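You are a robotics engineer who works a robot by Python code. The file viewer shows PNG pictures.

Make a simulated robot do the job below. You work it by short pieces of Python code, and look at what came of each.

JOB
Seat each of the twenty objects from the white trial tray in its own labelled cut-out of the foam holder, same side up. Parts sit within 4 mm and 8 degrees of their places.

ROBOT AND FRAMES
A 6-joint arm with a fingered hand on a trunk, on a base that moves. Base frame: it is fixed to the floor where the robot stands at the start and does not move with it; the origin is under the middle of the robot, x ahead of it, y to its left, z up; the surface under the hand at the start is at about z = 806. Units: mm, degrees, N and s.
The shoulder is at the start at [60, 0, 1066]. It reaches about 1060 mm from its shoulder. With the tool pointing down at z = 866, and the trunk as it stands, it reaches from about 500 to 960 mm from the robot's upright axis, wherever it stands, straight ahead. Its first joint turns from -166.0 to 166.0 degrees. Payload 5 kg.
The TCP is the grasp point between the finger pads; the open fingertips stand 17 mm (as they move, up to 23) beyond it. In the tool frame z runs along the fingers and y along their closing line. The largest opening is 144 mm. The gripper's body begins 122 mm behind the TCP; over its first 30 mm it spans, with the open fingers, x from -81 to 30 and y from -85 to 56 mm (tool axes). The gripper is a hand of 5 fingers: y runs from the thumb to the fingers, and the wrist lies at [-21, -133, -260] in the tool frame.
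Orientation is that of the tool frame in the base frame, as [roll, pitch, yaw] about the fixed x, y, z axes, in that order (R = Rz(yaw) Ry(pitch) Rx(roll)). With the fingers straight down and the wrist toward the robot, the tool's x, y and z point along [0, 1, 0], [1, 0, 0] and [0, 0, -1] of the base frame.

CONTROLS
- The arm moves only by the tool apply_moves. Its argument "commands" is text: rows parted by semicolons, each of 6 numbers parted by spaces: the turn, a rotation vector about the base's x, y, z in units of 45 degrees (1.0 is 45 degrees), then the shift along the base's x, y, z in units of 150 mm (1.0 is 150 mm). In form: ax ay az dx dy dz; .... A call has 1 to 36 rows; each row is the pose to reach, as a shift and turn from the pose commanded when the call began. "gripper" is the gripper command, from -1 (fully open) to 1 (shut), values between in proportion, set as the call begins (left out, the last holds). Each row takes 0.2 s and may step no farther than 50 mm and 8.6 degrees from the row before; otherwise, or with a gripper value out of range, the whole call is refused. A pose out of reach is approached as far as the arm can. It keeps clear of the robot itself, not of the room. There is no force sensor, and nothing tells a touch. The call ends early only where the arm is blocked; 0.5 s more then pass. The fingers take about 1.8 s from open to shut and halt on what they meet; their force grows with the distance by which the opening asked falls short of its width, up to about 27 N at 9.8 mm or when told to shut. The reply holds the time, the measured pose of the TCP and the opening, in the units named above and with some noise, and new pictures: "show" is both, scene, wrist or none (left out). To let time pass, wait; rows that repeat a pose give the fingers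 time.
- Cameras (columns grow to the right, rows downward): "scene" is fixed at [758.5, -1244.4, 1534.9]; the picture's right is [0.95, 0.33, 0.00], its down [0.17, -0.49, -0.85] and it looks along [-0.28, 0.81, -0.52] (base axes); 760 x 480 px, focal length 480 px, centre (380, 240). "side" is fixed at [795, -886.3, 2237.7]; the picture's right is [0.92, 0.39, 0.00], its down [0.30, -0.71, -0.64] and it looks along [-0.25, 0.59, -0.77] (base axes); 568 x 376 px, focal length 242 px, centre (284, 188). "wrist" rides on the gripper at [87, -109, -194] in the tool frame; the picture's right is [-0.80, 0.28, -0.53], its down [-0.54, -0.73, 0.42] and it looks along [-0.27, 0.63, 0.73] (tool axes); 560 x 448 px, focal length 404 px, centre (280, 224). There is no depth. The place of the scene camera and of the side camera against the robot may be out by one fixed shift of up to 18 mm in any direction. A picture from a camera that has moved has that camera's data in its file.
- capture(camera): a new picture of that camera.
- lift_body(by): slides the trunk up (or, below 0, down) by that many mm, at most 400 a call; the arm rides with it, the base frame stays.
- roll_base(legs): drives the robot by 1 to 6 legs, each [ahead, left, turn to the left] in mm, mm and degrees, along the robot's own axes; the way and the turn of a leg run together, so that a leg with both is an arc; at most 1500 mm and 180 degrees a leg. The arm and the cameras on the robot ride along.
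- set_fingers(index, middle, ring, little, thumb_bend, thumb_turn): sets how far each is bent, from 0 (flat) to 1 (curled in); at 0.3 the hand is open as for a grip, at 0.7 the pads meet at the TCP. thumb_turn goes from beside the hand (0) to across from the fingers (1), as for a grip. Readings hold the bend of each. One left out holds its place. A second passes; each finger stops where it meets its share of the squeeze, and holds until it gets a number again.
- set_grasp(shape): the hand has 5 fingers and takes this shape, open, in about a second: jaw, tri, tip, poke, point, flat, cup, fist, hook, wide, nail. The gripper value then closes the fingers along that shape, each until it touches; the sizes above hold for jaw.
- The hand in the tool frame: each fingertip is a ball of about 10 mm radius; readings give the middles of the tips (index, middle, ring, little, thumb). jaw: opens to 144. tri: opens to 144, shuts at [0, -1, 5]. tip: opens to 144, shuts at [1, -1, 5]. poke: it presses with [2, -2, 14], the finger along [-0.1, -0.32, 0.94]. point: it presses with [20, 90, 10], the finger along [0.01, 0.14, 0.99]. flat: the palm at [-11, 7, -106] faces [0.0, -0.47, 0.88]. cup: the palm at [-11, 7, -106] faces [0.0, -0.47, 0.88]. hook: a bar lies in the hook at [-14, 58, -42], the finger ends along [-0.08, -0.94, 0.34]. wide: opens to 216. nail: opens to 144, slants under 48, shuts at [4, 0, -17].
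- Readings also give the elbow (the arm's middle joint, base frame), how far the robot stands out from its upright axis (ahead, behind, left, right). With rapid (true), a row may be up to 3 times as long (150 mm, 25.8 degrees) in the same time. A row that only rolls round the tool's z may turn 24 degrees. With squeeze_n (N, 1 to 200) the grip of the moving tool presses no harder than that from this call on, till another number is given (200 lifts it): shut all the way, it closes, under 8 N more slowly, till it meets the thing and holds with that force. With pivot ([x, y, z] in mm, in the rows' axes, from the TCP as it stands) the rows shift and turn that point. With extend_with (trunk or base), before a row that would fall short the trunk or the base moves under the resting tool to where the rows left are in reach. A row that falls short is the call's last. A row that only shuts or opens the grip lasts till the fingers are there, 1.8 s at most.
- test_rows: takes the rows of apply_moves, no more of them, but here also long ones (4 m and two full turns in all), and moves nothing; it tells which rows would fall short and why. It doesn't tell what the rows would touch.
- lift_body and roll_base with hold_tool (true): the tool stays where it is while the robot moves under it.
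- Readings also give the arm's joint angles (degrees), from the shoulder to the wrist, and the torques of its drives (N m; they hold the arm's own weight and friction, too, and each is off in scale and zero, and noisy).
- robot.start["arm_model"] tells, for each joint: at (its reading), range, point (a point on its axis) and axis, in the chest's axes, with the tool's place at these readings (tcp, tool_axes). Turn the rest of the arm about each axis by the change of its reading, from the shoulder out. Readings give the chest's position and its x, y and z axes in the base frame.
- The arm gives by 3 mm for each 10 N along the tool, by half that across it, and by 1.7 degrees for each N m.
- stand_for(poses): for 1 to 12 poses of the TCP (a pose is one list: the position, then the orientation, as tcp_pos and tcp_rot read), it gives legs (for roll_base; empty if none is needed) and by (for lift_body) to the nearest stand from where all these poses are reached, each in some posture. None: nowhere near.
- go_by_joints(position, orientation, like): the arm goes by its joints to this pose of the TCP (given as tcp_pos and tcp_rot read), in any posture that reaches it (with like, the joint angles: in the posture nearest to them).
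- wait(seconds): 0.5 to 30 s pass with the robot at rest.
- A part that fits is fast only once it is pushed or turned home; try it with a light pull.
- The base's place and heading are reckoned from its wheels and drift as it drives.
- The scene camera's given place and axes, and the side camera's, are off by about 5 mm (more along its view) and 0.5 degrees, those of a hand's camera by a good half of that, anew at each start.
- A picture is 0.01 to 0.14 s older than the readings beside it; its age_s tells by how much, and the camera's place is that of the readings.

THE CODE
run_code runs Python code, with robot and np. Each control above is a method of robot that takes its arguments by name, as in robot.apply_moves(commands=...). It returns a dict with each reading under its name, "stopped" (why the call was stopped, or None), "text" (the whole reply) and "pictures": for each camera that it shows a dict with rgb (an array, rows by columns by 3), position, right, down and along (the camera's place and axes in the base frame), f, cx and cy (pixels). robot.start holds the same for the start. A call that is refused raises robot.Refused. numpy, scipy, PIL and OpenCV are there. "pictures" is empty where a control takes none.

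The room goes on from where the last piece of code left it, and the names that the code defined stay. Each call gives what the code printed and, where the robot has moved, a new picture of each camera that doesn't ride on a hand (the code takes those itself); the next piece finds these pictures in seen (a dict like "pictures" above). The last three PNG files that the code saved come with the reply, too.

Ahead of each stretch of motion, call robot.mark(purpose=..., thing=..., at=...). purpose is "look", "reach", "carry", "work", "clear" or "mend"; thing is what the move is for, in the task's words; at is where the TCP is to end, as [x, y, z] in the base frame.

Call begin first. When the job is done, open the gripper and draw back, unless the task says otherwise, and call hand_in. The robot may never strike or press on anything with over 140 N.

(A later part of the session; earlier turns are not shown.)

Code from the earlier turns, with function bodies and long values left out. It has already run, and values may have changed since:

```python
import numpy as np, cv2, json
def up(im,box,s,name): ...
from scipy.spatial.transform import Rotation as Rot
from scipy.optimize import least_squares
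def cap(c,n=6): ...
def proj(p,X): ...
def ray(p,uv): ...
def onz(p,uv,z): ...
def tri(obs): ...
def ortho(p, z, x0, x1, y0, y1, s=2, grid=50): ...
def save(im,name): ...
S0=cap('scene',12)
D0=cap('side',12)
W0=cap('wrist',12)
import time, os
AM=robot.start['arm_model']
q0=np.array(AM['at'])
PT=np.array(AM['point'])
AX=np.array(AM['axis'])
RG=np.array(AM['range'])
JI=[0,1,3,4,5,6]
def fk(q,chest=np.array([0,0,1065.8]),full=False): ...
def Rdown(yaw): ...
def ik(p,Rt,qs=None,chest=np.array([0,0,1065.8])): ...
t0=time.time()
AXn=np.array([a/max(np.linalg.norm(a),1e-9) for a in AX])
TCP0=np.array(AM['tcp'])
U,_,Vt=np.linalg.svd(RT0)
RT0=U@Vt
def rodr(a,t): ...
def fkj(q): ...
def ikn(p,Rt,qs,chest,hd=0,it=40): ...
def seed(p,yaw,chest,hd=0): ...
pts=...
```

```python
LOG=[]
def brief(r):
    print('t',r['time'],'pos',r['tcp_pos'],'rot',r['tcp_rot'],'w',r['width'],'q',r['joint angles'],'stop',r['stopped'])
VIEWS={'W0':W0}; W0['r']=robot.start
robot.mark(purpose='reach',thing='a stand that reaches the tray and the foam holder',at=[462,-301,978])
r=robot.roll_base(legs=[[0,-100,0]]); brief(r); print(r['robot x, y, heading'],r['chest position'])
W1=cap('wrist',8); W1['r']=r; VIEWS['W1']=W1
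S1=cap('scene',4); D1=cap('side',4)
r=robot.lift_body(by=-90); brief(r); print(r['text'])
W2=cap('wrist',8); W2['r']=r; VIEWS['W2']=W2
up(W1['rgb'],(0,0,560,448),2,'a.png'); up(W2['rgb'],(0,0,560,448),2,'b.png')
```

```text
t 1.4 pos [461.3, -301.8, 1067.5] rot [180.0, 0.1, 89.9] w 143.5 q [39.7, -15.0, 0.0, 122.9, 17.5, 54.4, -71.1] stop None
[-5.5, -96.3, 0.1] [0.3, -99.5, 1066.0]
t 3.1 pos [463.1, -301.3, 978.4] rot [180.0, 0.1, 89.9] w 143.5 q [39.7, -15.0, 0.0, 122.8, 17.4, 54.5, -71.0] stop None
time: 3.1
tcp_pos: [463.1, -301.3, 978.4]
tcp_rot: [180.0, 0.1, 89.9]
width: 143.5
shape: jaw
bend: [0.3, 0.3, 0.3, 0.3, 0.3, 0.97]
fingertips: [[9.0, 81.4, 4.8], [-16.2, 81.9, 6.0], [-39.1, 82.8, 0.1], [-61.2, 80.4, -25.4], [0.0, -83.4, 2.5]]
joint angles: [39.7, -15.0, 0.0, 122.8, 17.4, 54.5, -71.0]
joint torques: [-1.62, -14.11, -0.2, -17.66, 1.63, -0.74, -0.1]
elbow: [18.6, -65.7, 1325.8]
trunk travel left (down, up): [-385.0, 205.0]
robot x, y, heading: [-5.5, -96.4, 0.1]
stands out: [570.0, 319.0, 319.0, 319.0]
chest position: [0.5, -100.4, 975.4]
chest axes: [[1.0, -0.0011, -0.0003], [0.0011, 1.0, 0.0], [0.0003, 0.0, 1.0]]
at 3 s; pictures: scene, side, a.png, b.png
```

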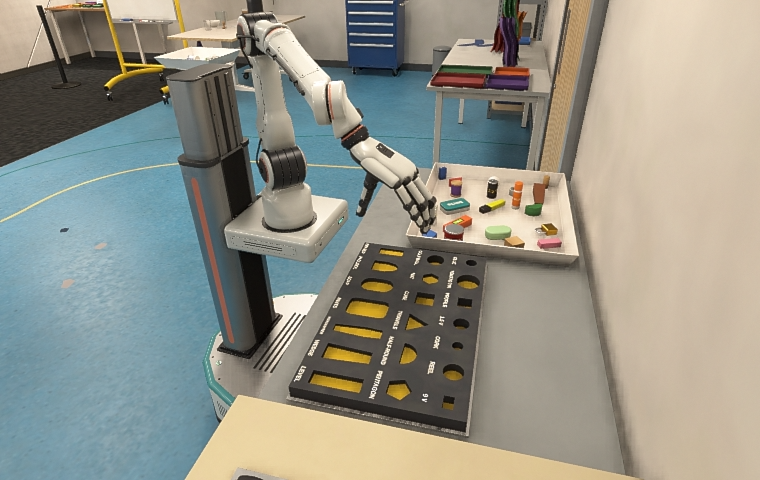

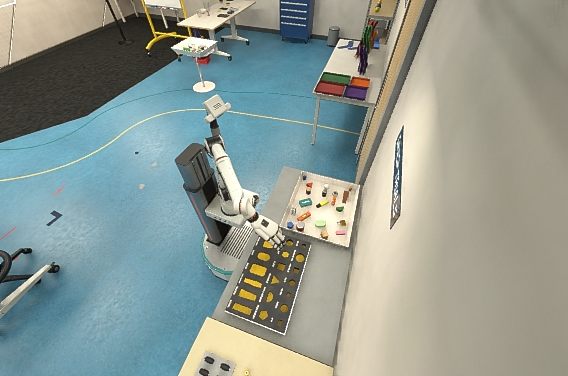

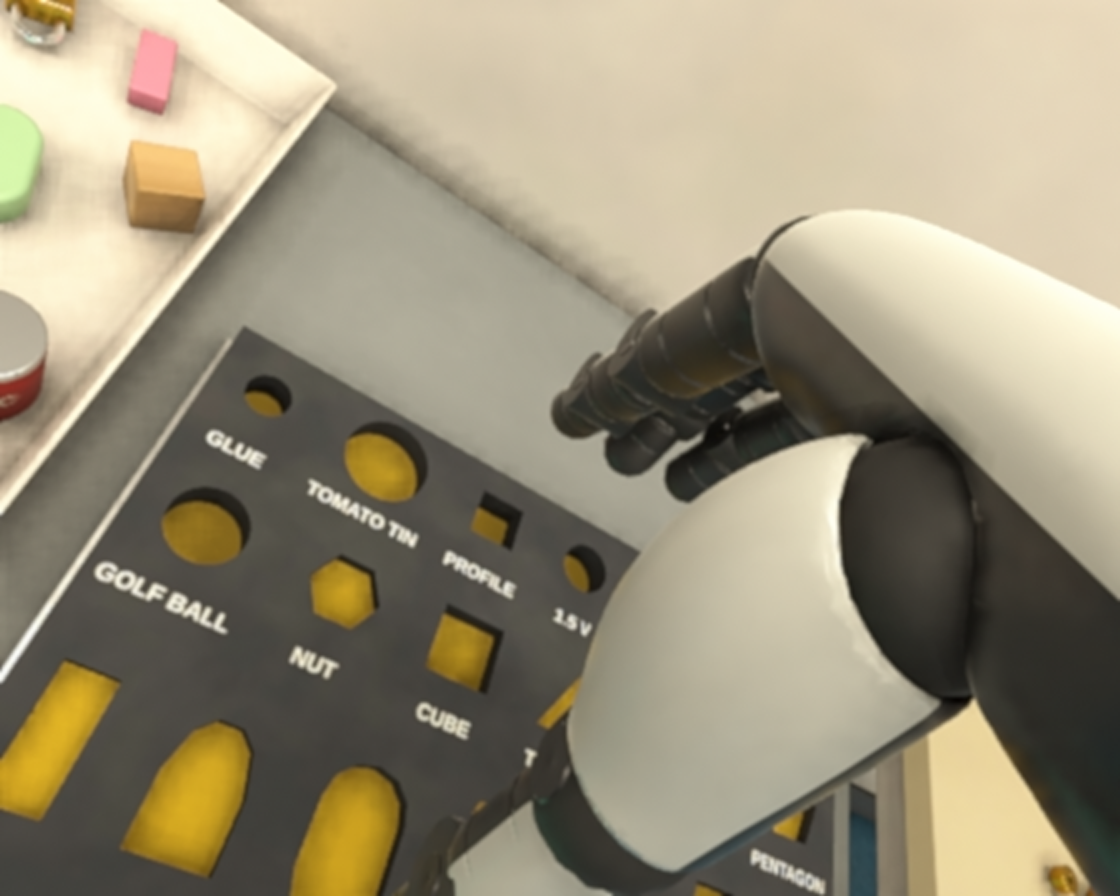

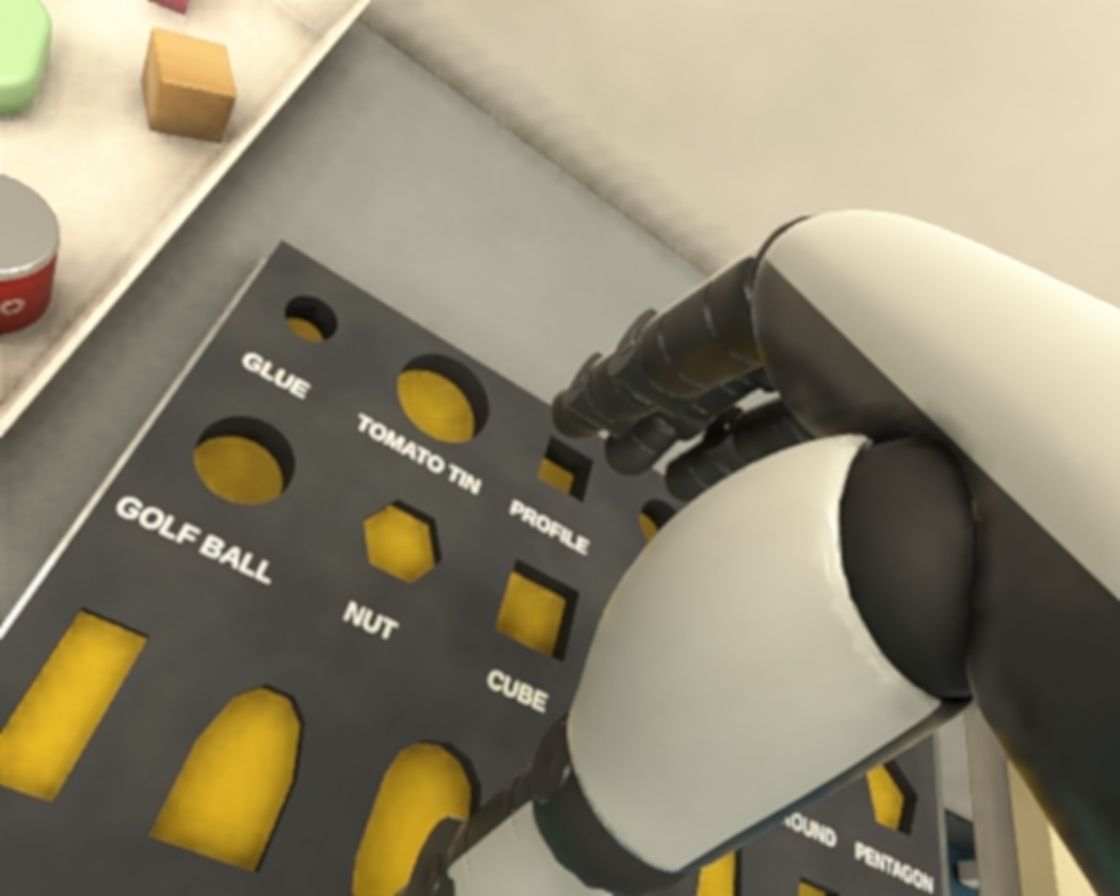

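```python
def Rof(r): return Rot.from_euler('xyz',r['tcp_rot'],degrees=True).as_matrix()
def camR(p): return np.array([p['right'],p['down'],p['along']]).T
for k,p in VIEWS.items():
    r=p['r']; R=Rof(r)
    print(k,p['position'],np.round(R.T@(p['position']-np.array(r['tcp_pos'])),2),np.round((R.T@camR(p)).T,4).tolist(),p['std'])
def gray(im): return cv2.cvtColor(im,cv2.COLOR_RGB2GRAY).astype(np.float32)
def shift_between(pa,pb,z,box,s=3):
    a=gray(ortho(pa,z,*box,s,0)); b=gray(ortho(pb,z,*box,s,0))
    W=np.eye(2,3,dtype=np.float32)
    (dx,dy),_=cv2.phaseCorrelate(a,b,cv2.createHanningWindow(a.shape[::-1],cv2.CV_32F)); W[:,2]=dx,dy
    cc,W=cv2.findTransformECC(a,b,W,cv2.MOTION_TRANSLATION,(3,100,1e-5),None,5)
    return np.round([W[0,2]/s,-W[1,2]/s,cc],2)
for z in [820,825,830,835]:
    print(z)
    for box in [(480,515,-250,-160),(575,610,-320,-160)]:
        print('  01',shift_between(W0,W1,z,box),'12',shift_between(W1,W2,z,box),'02',shift_between(W0,W2,z,box))
save(ortho(W2,825,360,720,-420,-130,3.2),'a.png')
```

```text
W0 [ 353.  -115.3 1262.6] [  85.86 -109.   -194.45] [[-0.7979, 0.2816, -0.533], [-0.5398, -0.7274, 0.4238], [-0.2683, 0.6258, 0.7323]] (array([0.00000000e+00, 2.84217094e-14, 2.27373675e-13]), np.float32(7.2835307))
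W1 [ 353.1 -215.6 1262.4] [  85.67 -108.35 -195.05] [[-0.7977, 0.2837, -0.5321], [-0.5411, -0.7263, 0.424], [-0.2662, 0.6261, 0.7329]] (array([5.68434189e-14, 2.84217094e-14, 2.27373675e-13]), np.float32(3.3452723))
W2 [ 353.6 -215.1 1172.3] [  85.67 -109.65 -194.05] [[-0.7972, 0.2847, -0.5323], [-0.5424, -0.725, 0.4246], [-0.2651, 0.6272, 0.7324]] (array([5.68434189e-14, 2.84217094e-14, 0.00000000e+00]), np.float32(4.4507885))
820
  01 [ 0.01 -1.35  0.82] 12 [-0.91  1.12  0.98] 02 [-0.93  0.28  0.85]
  01 [-0.03 -0.82  1.  ] 12 [-1.46  1.62  0.99] 02 [-1.5   0.79  0.99]
825
  01 [ 0.01 -2.44  0.83] 12 [-1.31  1.03  0.98] 02 [-1.32 -0.84  0.86]
  01 [-0.03 -1.94  1.  ] 12 [-2.14  1.69  0.99] 02 [-2.17 -0.28  0.99]
830
  01 [ 0.01 -3.57  0.84] 12 [-1.71  0.95  0.97] 02 [-1.73 -2.01  0.86]
  01 [-0.02 -3.07  1.  ] 12 [-2.82  1.76  0.98] 02 [-2.85 -1.34  0.98]
835
  01 [ 0.02 -4.73  0.87] 12 [-2.11  0.88  0.97] 02 [-2.13 -3.22  0.87]
  01 [-0.02 -4.2   1.  ] 12 [-3.51  1.83  0.98] 02 [-3.55 -2.4   0.98]
at 3 s; pictures: a.png
```

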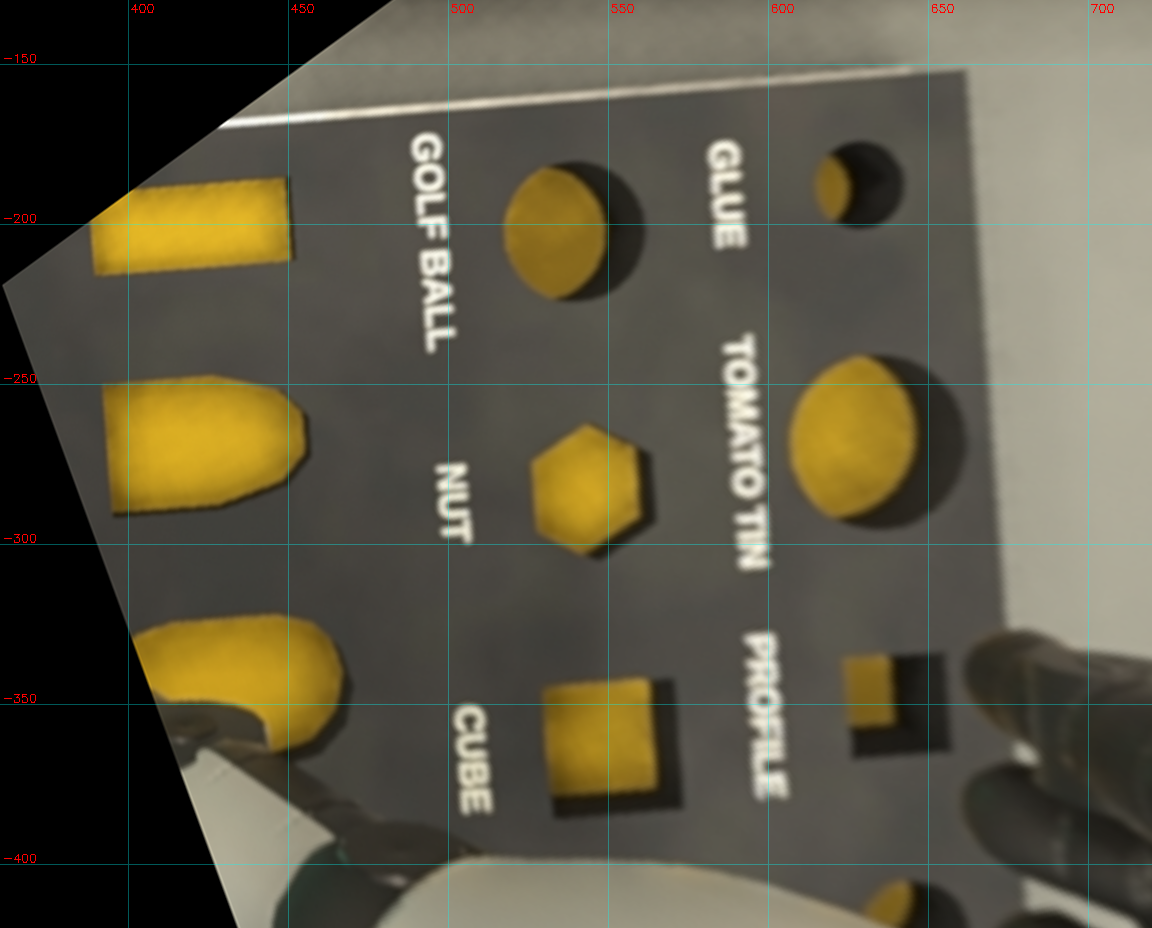

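```python
from scipy.spatial.transform import Slerp
CMD={'p':np.array([462.3,-301.3,978.0]),'R':Rdown(90)}
def mkpath(wps,rad=40):
    # wps: list of (pos,R); rounded corners; returns dense positions, rotations
    P=[CMD['p']]+[np.array(w[0],float) for w in wps]; Rs=[CMD['R']]+[w[1] for w in wps]
    n=len(P); sl=Slerp(np.arange(n),Rot.from_matrix(np.array(Rs)))
    L=[np.linalg.norm(P[i+1]-P[i]) for i in range(n-1)]
    us=[];ps=[]
    def lin(u):
        i=min(int(u),n-2); return P[i]+(u-i)*(P[i+1]-P[i])
    u=0.
    for i in range(1,n):
        if i<n-1 and min(L[i-1],L[i])>1e-6:
            rr=wps[i-1][2] if len(wps[i-1])>2 else rad
            a=min(rr/L[i-1],.5); b=min(rr/L[i],.5)
            for t in np.linspace(u,i-a,60,endpoint=False): us.append(t); ps.append(lin(t))
            A,B=lin(i-a),lin(i+b)
            for t in np.linspace(0,1,40,endpoint=False):
                us.append(i-a+t*(a+b)); ps.append((1-t)**2*A+2*t*(1-t)*P[i]+t*t*B)
            u=i+b
        else:
            for t in np.linspace(u,i,60,endpoint=(i==n-1)): us.append(t); ps.append(lin(t))
            u=i
    return np.array(ps),sl(np.clip(us,0,n-1))
def mkrows(wps,v=46,w=8,v0=14,v1=10,acc=16,rad=40):
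    ps,rs=mkpath(wps,rad)
    dp=np.linalg.norm(np.diff(ps,axis=0),axis=1); da=np.degrees((rs[1:]*rs[:-1].inv()).magnitude())
    ds=np.maximum(np.maximum(dp,da*v/w),1e-6); s=np.r_[0,np.cumsum(ds)]; T=s[-1]
    sg=np.linspace(0,T,800)
    sp=np.minimum(v,np.minimum(np.sqrt(v0**2+2*acc*sg),np.sqrt(v1**2+2*acc*(T-sg))))
    tt=np.r_[0,np.cumsum(np.diff(sg)/(.5*(sp[1:]+sp[:-1])))]
    n=max(1,int(np.ceil(tt[-1]))); sk=np.interp(np.arange(1,n+1)*tt[-1]/n,tt,sg)
    pk=np.stack([np.interp(sk,s,ps[:,j]) for j in range(3)],1); rk=Slerp(s,rs)(np.clip(sk,0,T))
    return pk,rk
def rowtext(pk,rk):
    R0=Rot.from_matrix(CMD['R'])
    return '; '.join(' '.join('%.5f'%x for x in np.r_[np.degrees((rk[i]*R0.inv()).as_rotvec())/45,(pk[i]-CMD['p'])/150]) for i in range(len(pk)))
LAST={'r':r}
def gval(wd): return float(np.clip(1-2*wd/144.,-1,1))
def go(wps,width=None,g=None,squeeze=None,test=False,hold=0,**kw):
    pk,rk=mkrows(wps,**kw)
    if hold: pk=np.r_[pk,[pk[-1]]*hold]; rk=Rot.concatenate([rk]+[rk[-1]]*hold)
    if test: return robot.test_rows(commands=rowtext(pk[:36],rk[:36]))['text'],len(pk)
    a={}
    if width is not None: a['gripper']=gval(width)
    if g is not None: a['gripper']=g
    if squeeze is not None: a['squeeze_n']=squeeze
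    for i in range(0,len(pk),36):
        r=robot.apply_moves(commands=rowtext(pk[i:i+36],rk[i:i+36]),**a); LAST['r']=r
        j=min(i+36,len(pk))-1
        CMD['p']=pk[j].copy(); CMD['R']=rk[j].as_matrix(); LOG.append((dict(CMD),r))
        if r['stopped']: print('STOPPED',r['text']); break
    brief(r); return r
def shot(name,n=8):
    p=cap('wrist',n); p['r']=LAST['r']; p['cmd']=dict(CMD); VIEWS[name]=p; return p
robot.mark(purpose='reach',thing='glue stick',at=[700,200,850])
r=robot.set_grasp(shape='tri'); LAST['r']=r; print(r['fingertips'],r['bend'],r['width'])
print(go([((500,-110,975),Rdown(94))],test=True))
r=go([((500,-110,975),Rdown(94))],width=60); print(r['fingertips'],r['bend'])
p=shot('W3'); up(p['rgb'],(0,0,560,448),2,'a.png')
s=cap('scene',3); up(s['rgb'],(330,80,530,260),5,'b.png')
```

```text
[[11.8, 80.8, 4.7], [-12.0, 81.6, 5.7], [-36.3, -10.9, -71.0], [-51.8, -11.6, -81.9], [0.0, -83.4, 2.5]] [0.31, 0.3, 0.92, 0.93, 0.31, 0.97] 142.0
('every row is in reach\nfingertips at the last pose, as now bent (base frame): [[579.0, -93.0, 970.0], [581.0, -117.0, 969.0], [490.0, -147.0, 1046.0], [490.0, -163.0, 1057.0], [416.0, -116.0, 973.0]]', 6)
t 5.7 pos [498.8, -110.6, 975.9] rot [-179.8, 0.1, 94.0] w 57.2 q [7.4, -21.5, 0.0, 128.5, -0.1, 43.2, -29.4] stop None
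[[12.3, 37.6, 5.7], [-12.8, 38.0, 4.4], [-35.9, -9.1, -78.4], [-52.7, -9.8, -88.2], [-0.2, -38.9, 3.6]] [0.55, 0.54, 0.95, 0.97, 0.54, 1.0]
at 6 s; pictures: scene, side, a.png, b.png
```

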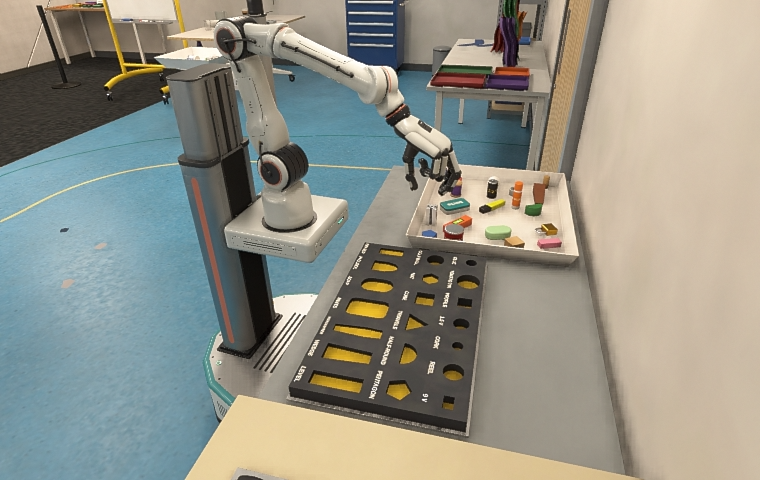

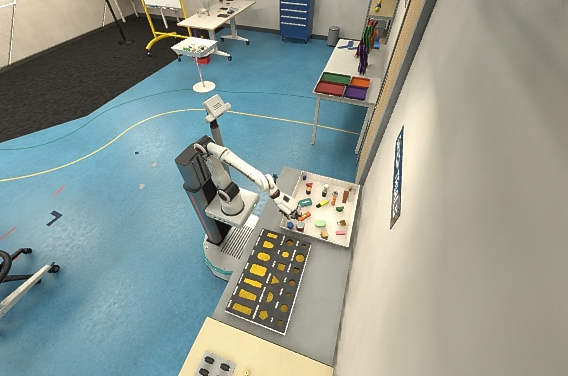

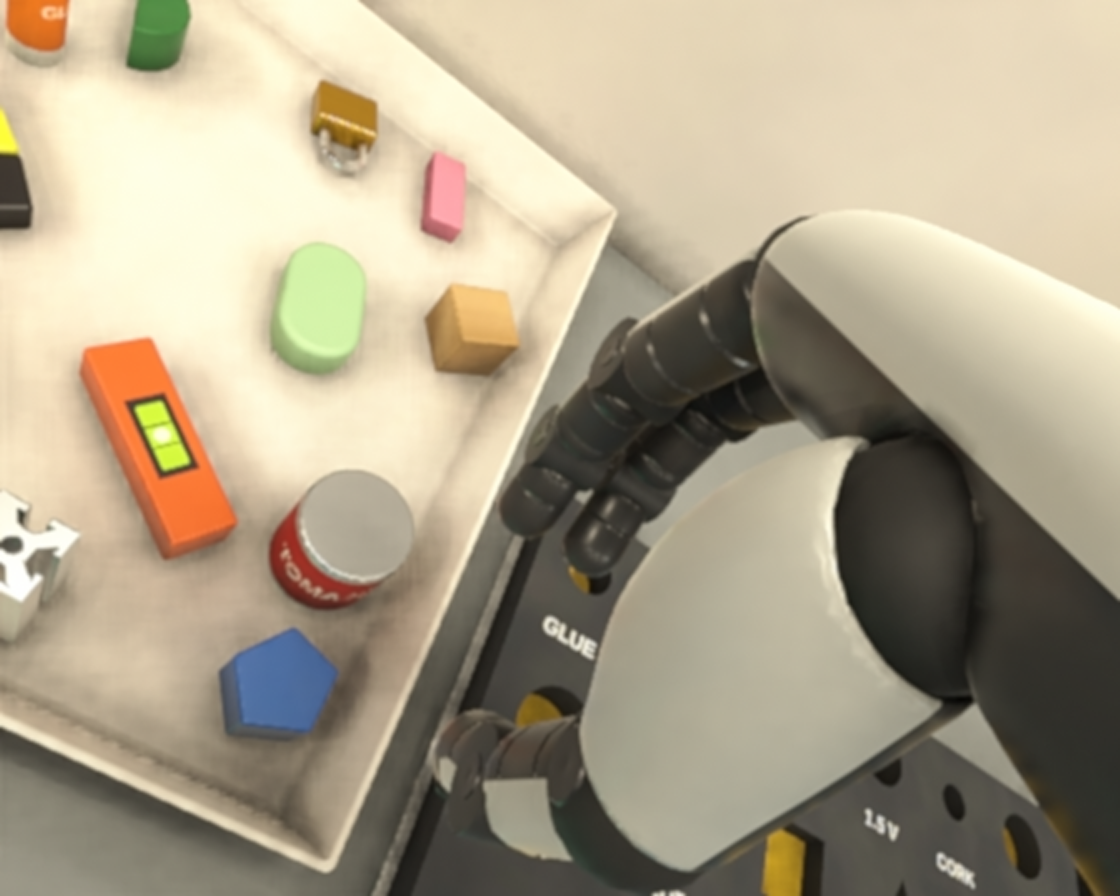

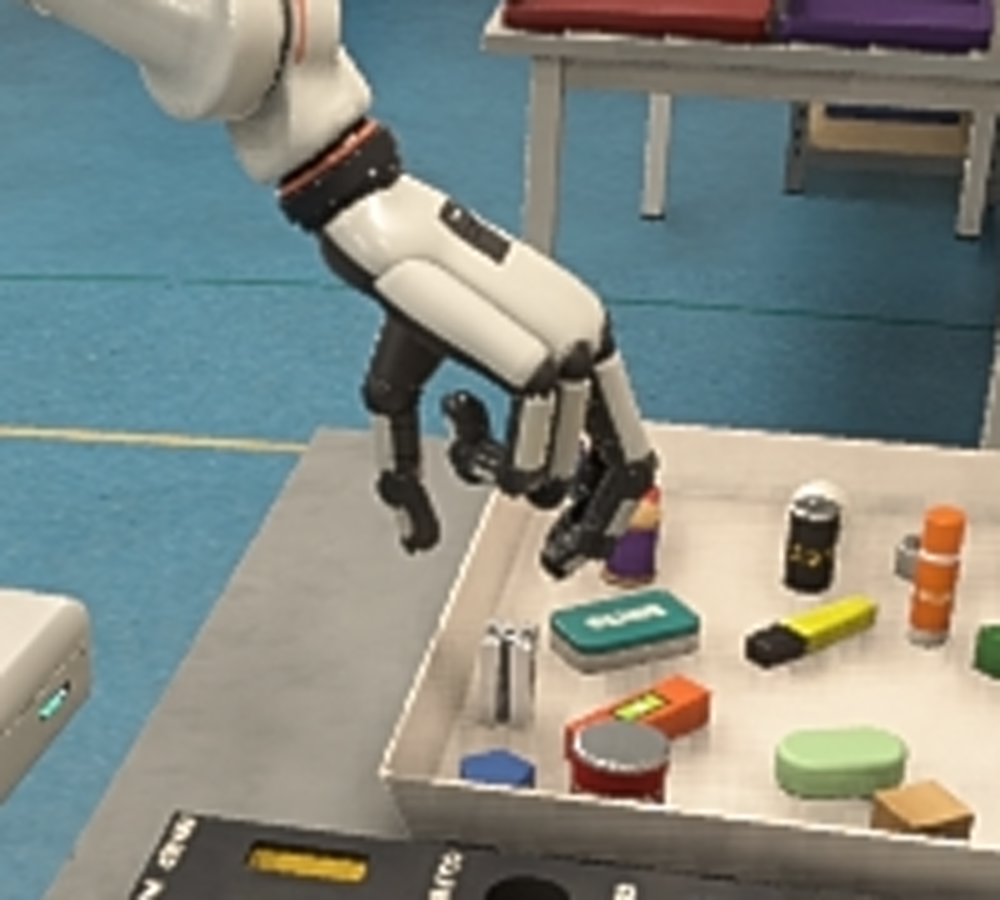

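```python
r=go([((570,90,970),Rdown(110))])
p=shot('W4'); up(p['rgb'],(0,0,560,448),2,'a.png')
for k,p in VIEWS.items():
    r=p['r']; R=Rof(r)
    print(k,p['position'],np.round(R.T@(p['position']-np.array(r['tcp_pos'])),2),np.round((R.T@camR(p)).T,4).tolist())
```

```text
t 8.2 pos [567.8, 89.4, 970.0] rot [-180.0, 0.1, 110.0] w 60.5 q [-17.7, -4.8, 0.0, 114.4, -7.7, 38.8, -13.7] stop None
W0 [ 353.  -115.3 1262.6] [  85.86 -109.   -194.45] [[-0.7979, 0.2816, -0.533], [-0.5398, -0.7274, 0.4238], [-0.2683, 0.6258, 0.7323]]
W1 [ 353.1 -215.6 1262.4] [  85.67 -108.35 -195.05] [[-0.7977, 0.2837, -0.5321], [-0.5411, -0.7263, 0.424], [-0.2662, 0.6261, 0.7329]]
W2 [ 353.6 -215.1 1172.3] [  85.67 -109.65 -194.05] [[-0.7972, 0.2847, -0.5323], [-0.5424, -0.725, 0.4246], [-0.2651, 0.6272, 0.7324]]
W3 [ 386.   -31.7 1169.4] [  86.24 -107.7  -193.28] [[-0.7963, 0.2838, -0.5342], [-0.5427, -0.7253, 0.4236], [-0.2672, 0.6272, 0.7316]]
W4 [ 435.9  133.9 1163.5] [  86.59 -108.73 -193.65] [[-0.7964, 0.2831, -0.5344], [-0.5416, -0.727, 0.4221], [-0.269, 0.6256, 0.7323]]
at 8 s; pictures: scene, side, a.png
```

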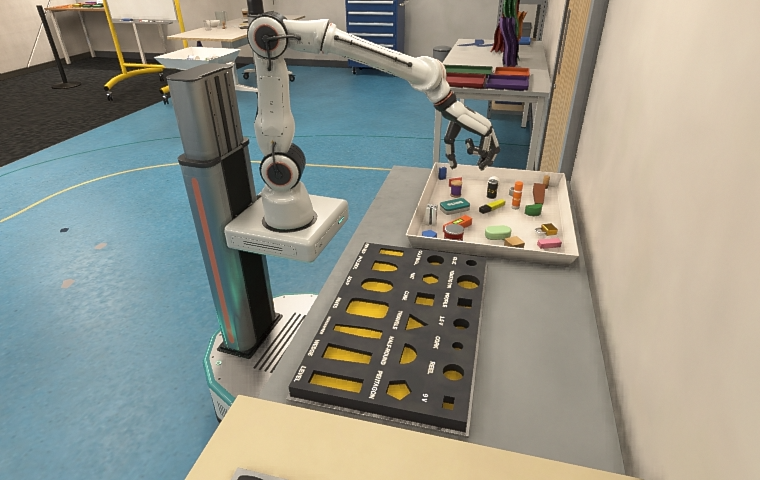

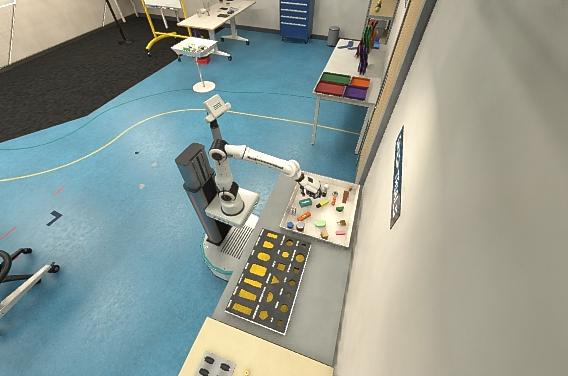

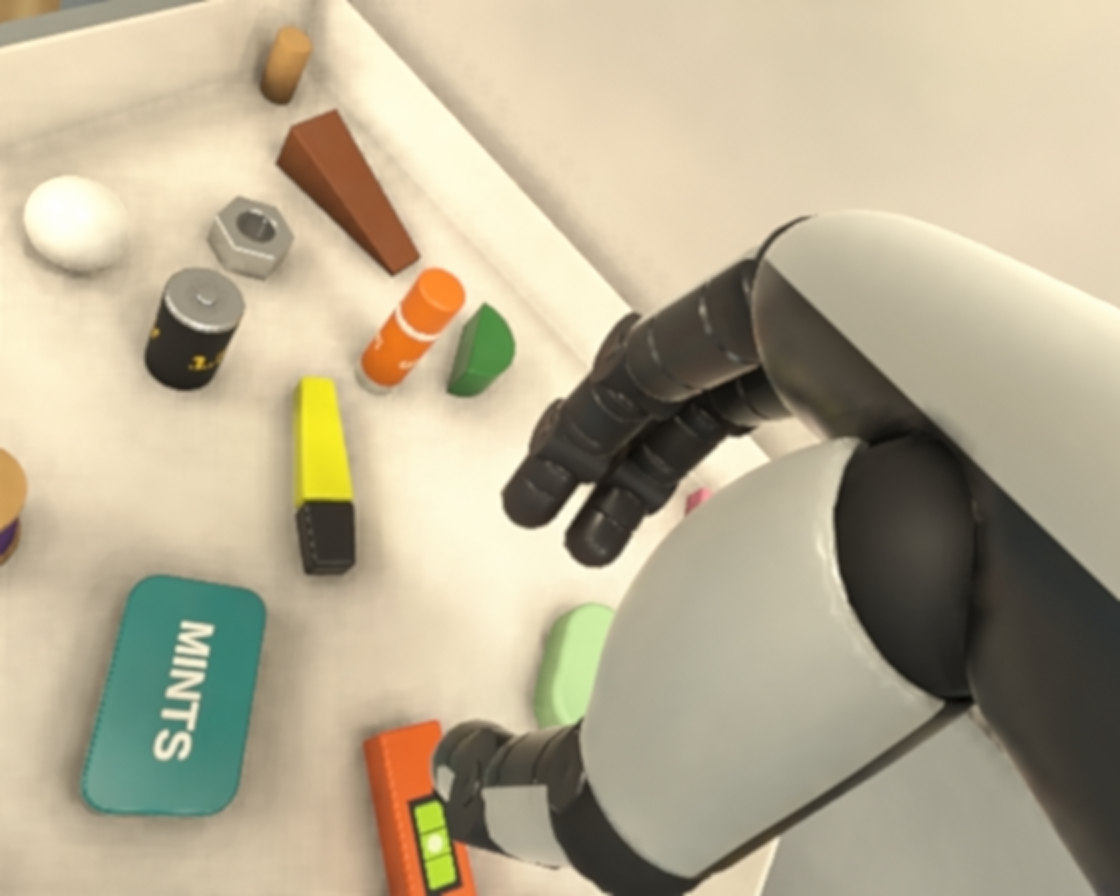

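```python
W3=VIEWS['W3'];W4=VIEWS['W4']
h=lambda u,v:(u/2,v/2)
print('level top far-left',tri([(W3,h(84,351)),(W4,h(377,736))]))
print('level top far-right',tri([(W3,h(150,338)),(W4,h(439,720))]))
print('glue base',tri([(W3,h(40,45)),(W4,h(380,374))]))
print('cube top near-left',tri([(W0,h(274,238)),(W3,h(453,284)),(W2,h(153,29)),(W1,h(131,141))]))
print('cube bottom',tri([(W0,h(268,316)),(W3,h(436,370)),(W2,h(150,130)),(W1,h(131,226))]))
print('tray corner',tri([(W0,h(443,168)),(W3,h(616,211)),(W1,h(335,85))]))
print('tray corner2',tri([(W0,h(139,714)),(W3,h(331,870))]))
print('tray floor corner',tri([(W0,h(392,203)),(W3,h(556,246)),(W1,h(285,122))]))
print('foam corner',tri([(W0,h(379,414)),(W1,h(245,326)),(W2,h(282,241))]))
print('tin top',tri([(W0,h(166,442)),(W3,h(356,527))]))
print('pent top',tri([(W0,h(113,530)),(W3,h(294,628))]))
save(ortho(W3,800,400,880,-150,200,2.4),'a.png')
save(ortho(W4,800,400,880,0,420,2.4),'b.png')
```

```text
level top far-left (array([570.33295395,  76.51341105, 814.15576752]), [array([-2. ,  1.2]), array([ 2. , -1.1])])
level top far-right (array([594.30845516,  61.43410103, 816.27980138]), [array([-1.1,  0.7]), array([ 1.2, -0.7])])
glue base (array([711.18185228, 212.25390109, 797.66542886]), [array([-1.7,  1.1]), array([ 1.7, -0.8])])
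cube top near-left (array([734.53735325, -32.44364905, 828.55791627]), [array([-0.9,  0.2]), array([-0.1,  0.4]), array([ 1.4, -0.6]), array([-0.1,  0.1])])
cube bottom (array([707.33297624, -55.40727017, 789.65757086]), [array([-0.8,  0.1]), array([0. , 0.1]), array([ 1.7, -0.3]), array([-0.7,  0.1])])
tray corner (array([897.72020045, -93.13276081, 831.61911636]), [array([-0.2, -0.2]), array([ 0.2, -0. ]), array([0.1, 0.2])])
tray corner2 (array([ 442.31475926, -127.26809677,  833.91061041]), [array([ 0.1, -0.1]), array([-0.1,  0.2])])
tray floor corner (array([875.18178165, -75.126499  , 789.79829476]), [array([ 0.1, -0.4]), array([ 0.1, -0.1]), array([-0.2,  0.5])])
foam corner (array([ 671.25070766, -151.47982493,  815.13069679]), [array([-0.3, -0.1]), array([-0.9,  0.1]), array([ 1.3, -0. ])])
tin top (array([562.4013399 , -62.90050059, 841.90425345]), [array([-0.2,  0.4]), array([ 0.2, -0.5])])
pent top (array([516.71085649, -67.02489583, 820.42359451]), [array([ 0.1, -0.2]), array([-0.1,  0.2])])
at 8 s; pictures: a.png, b.png
```

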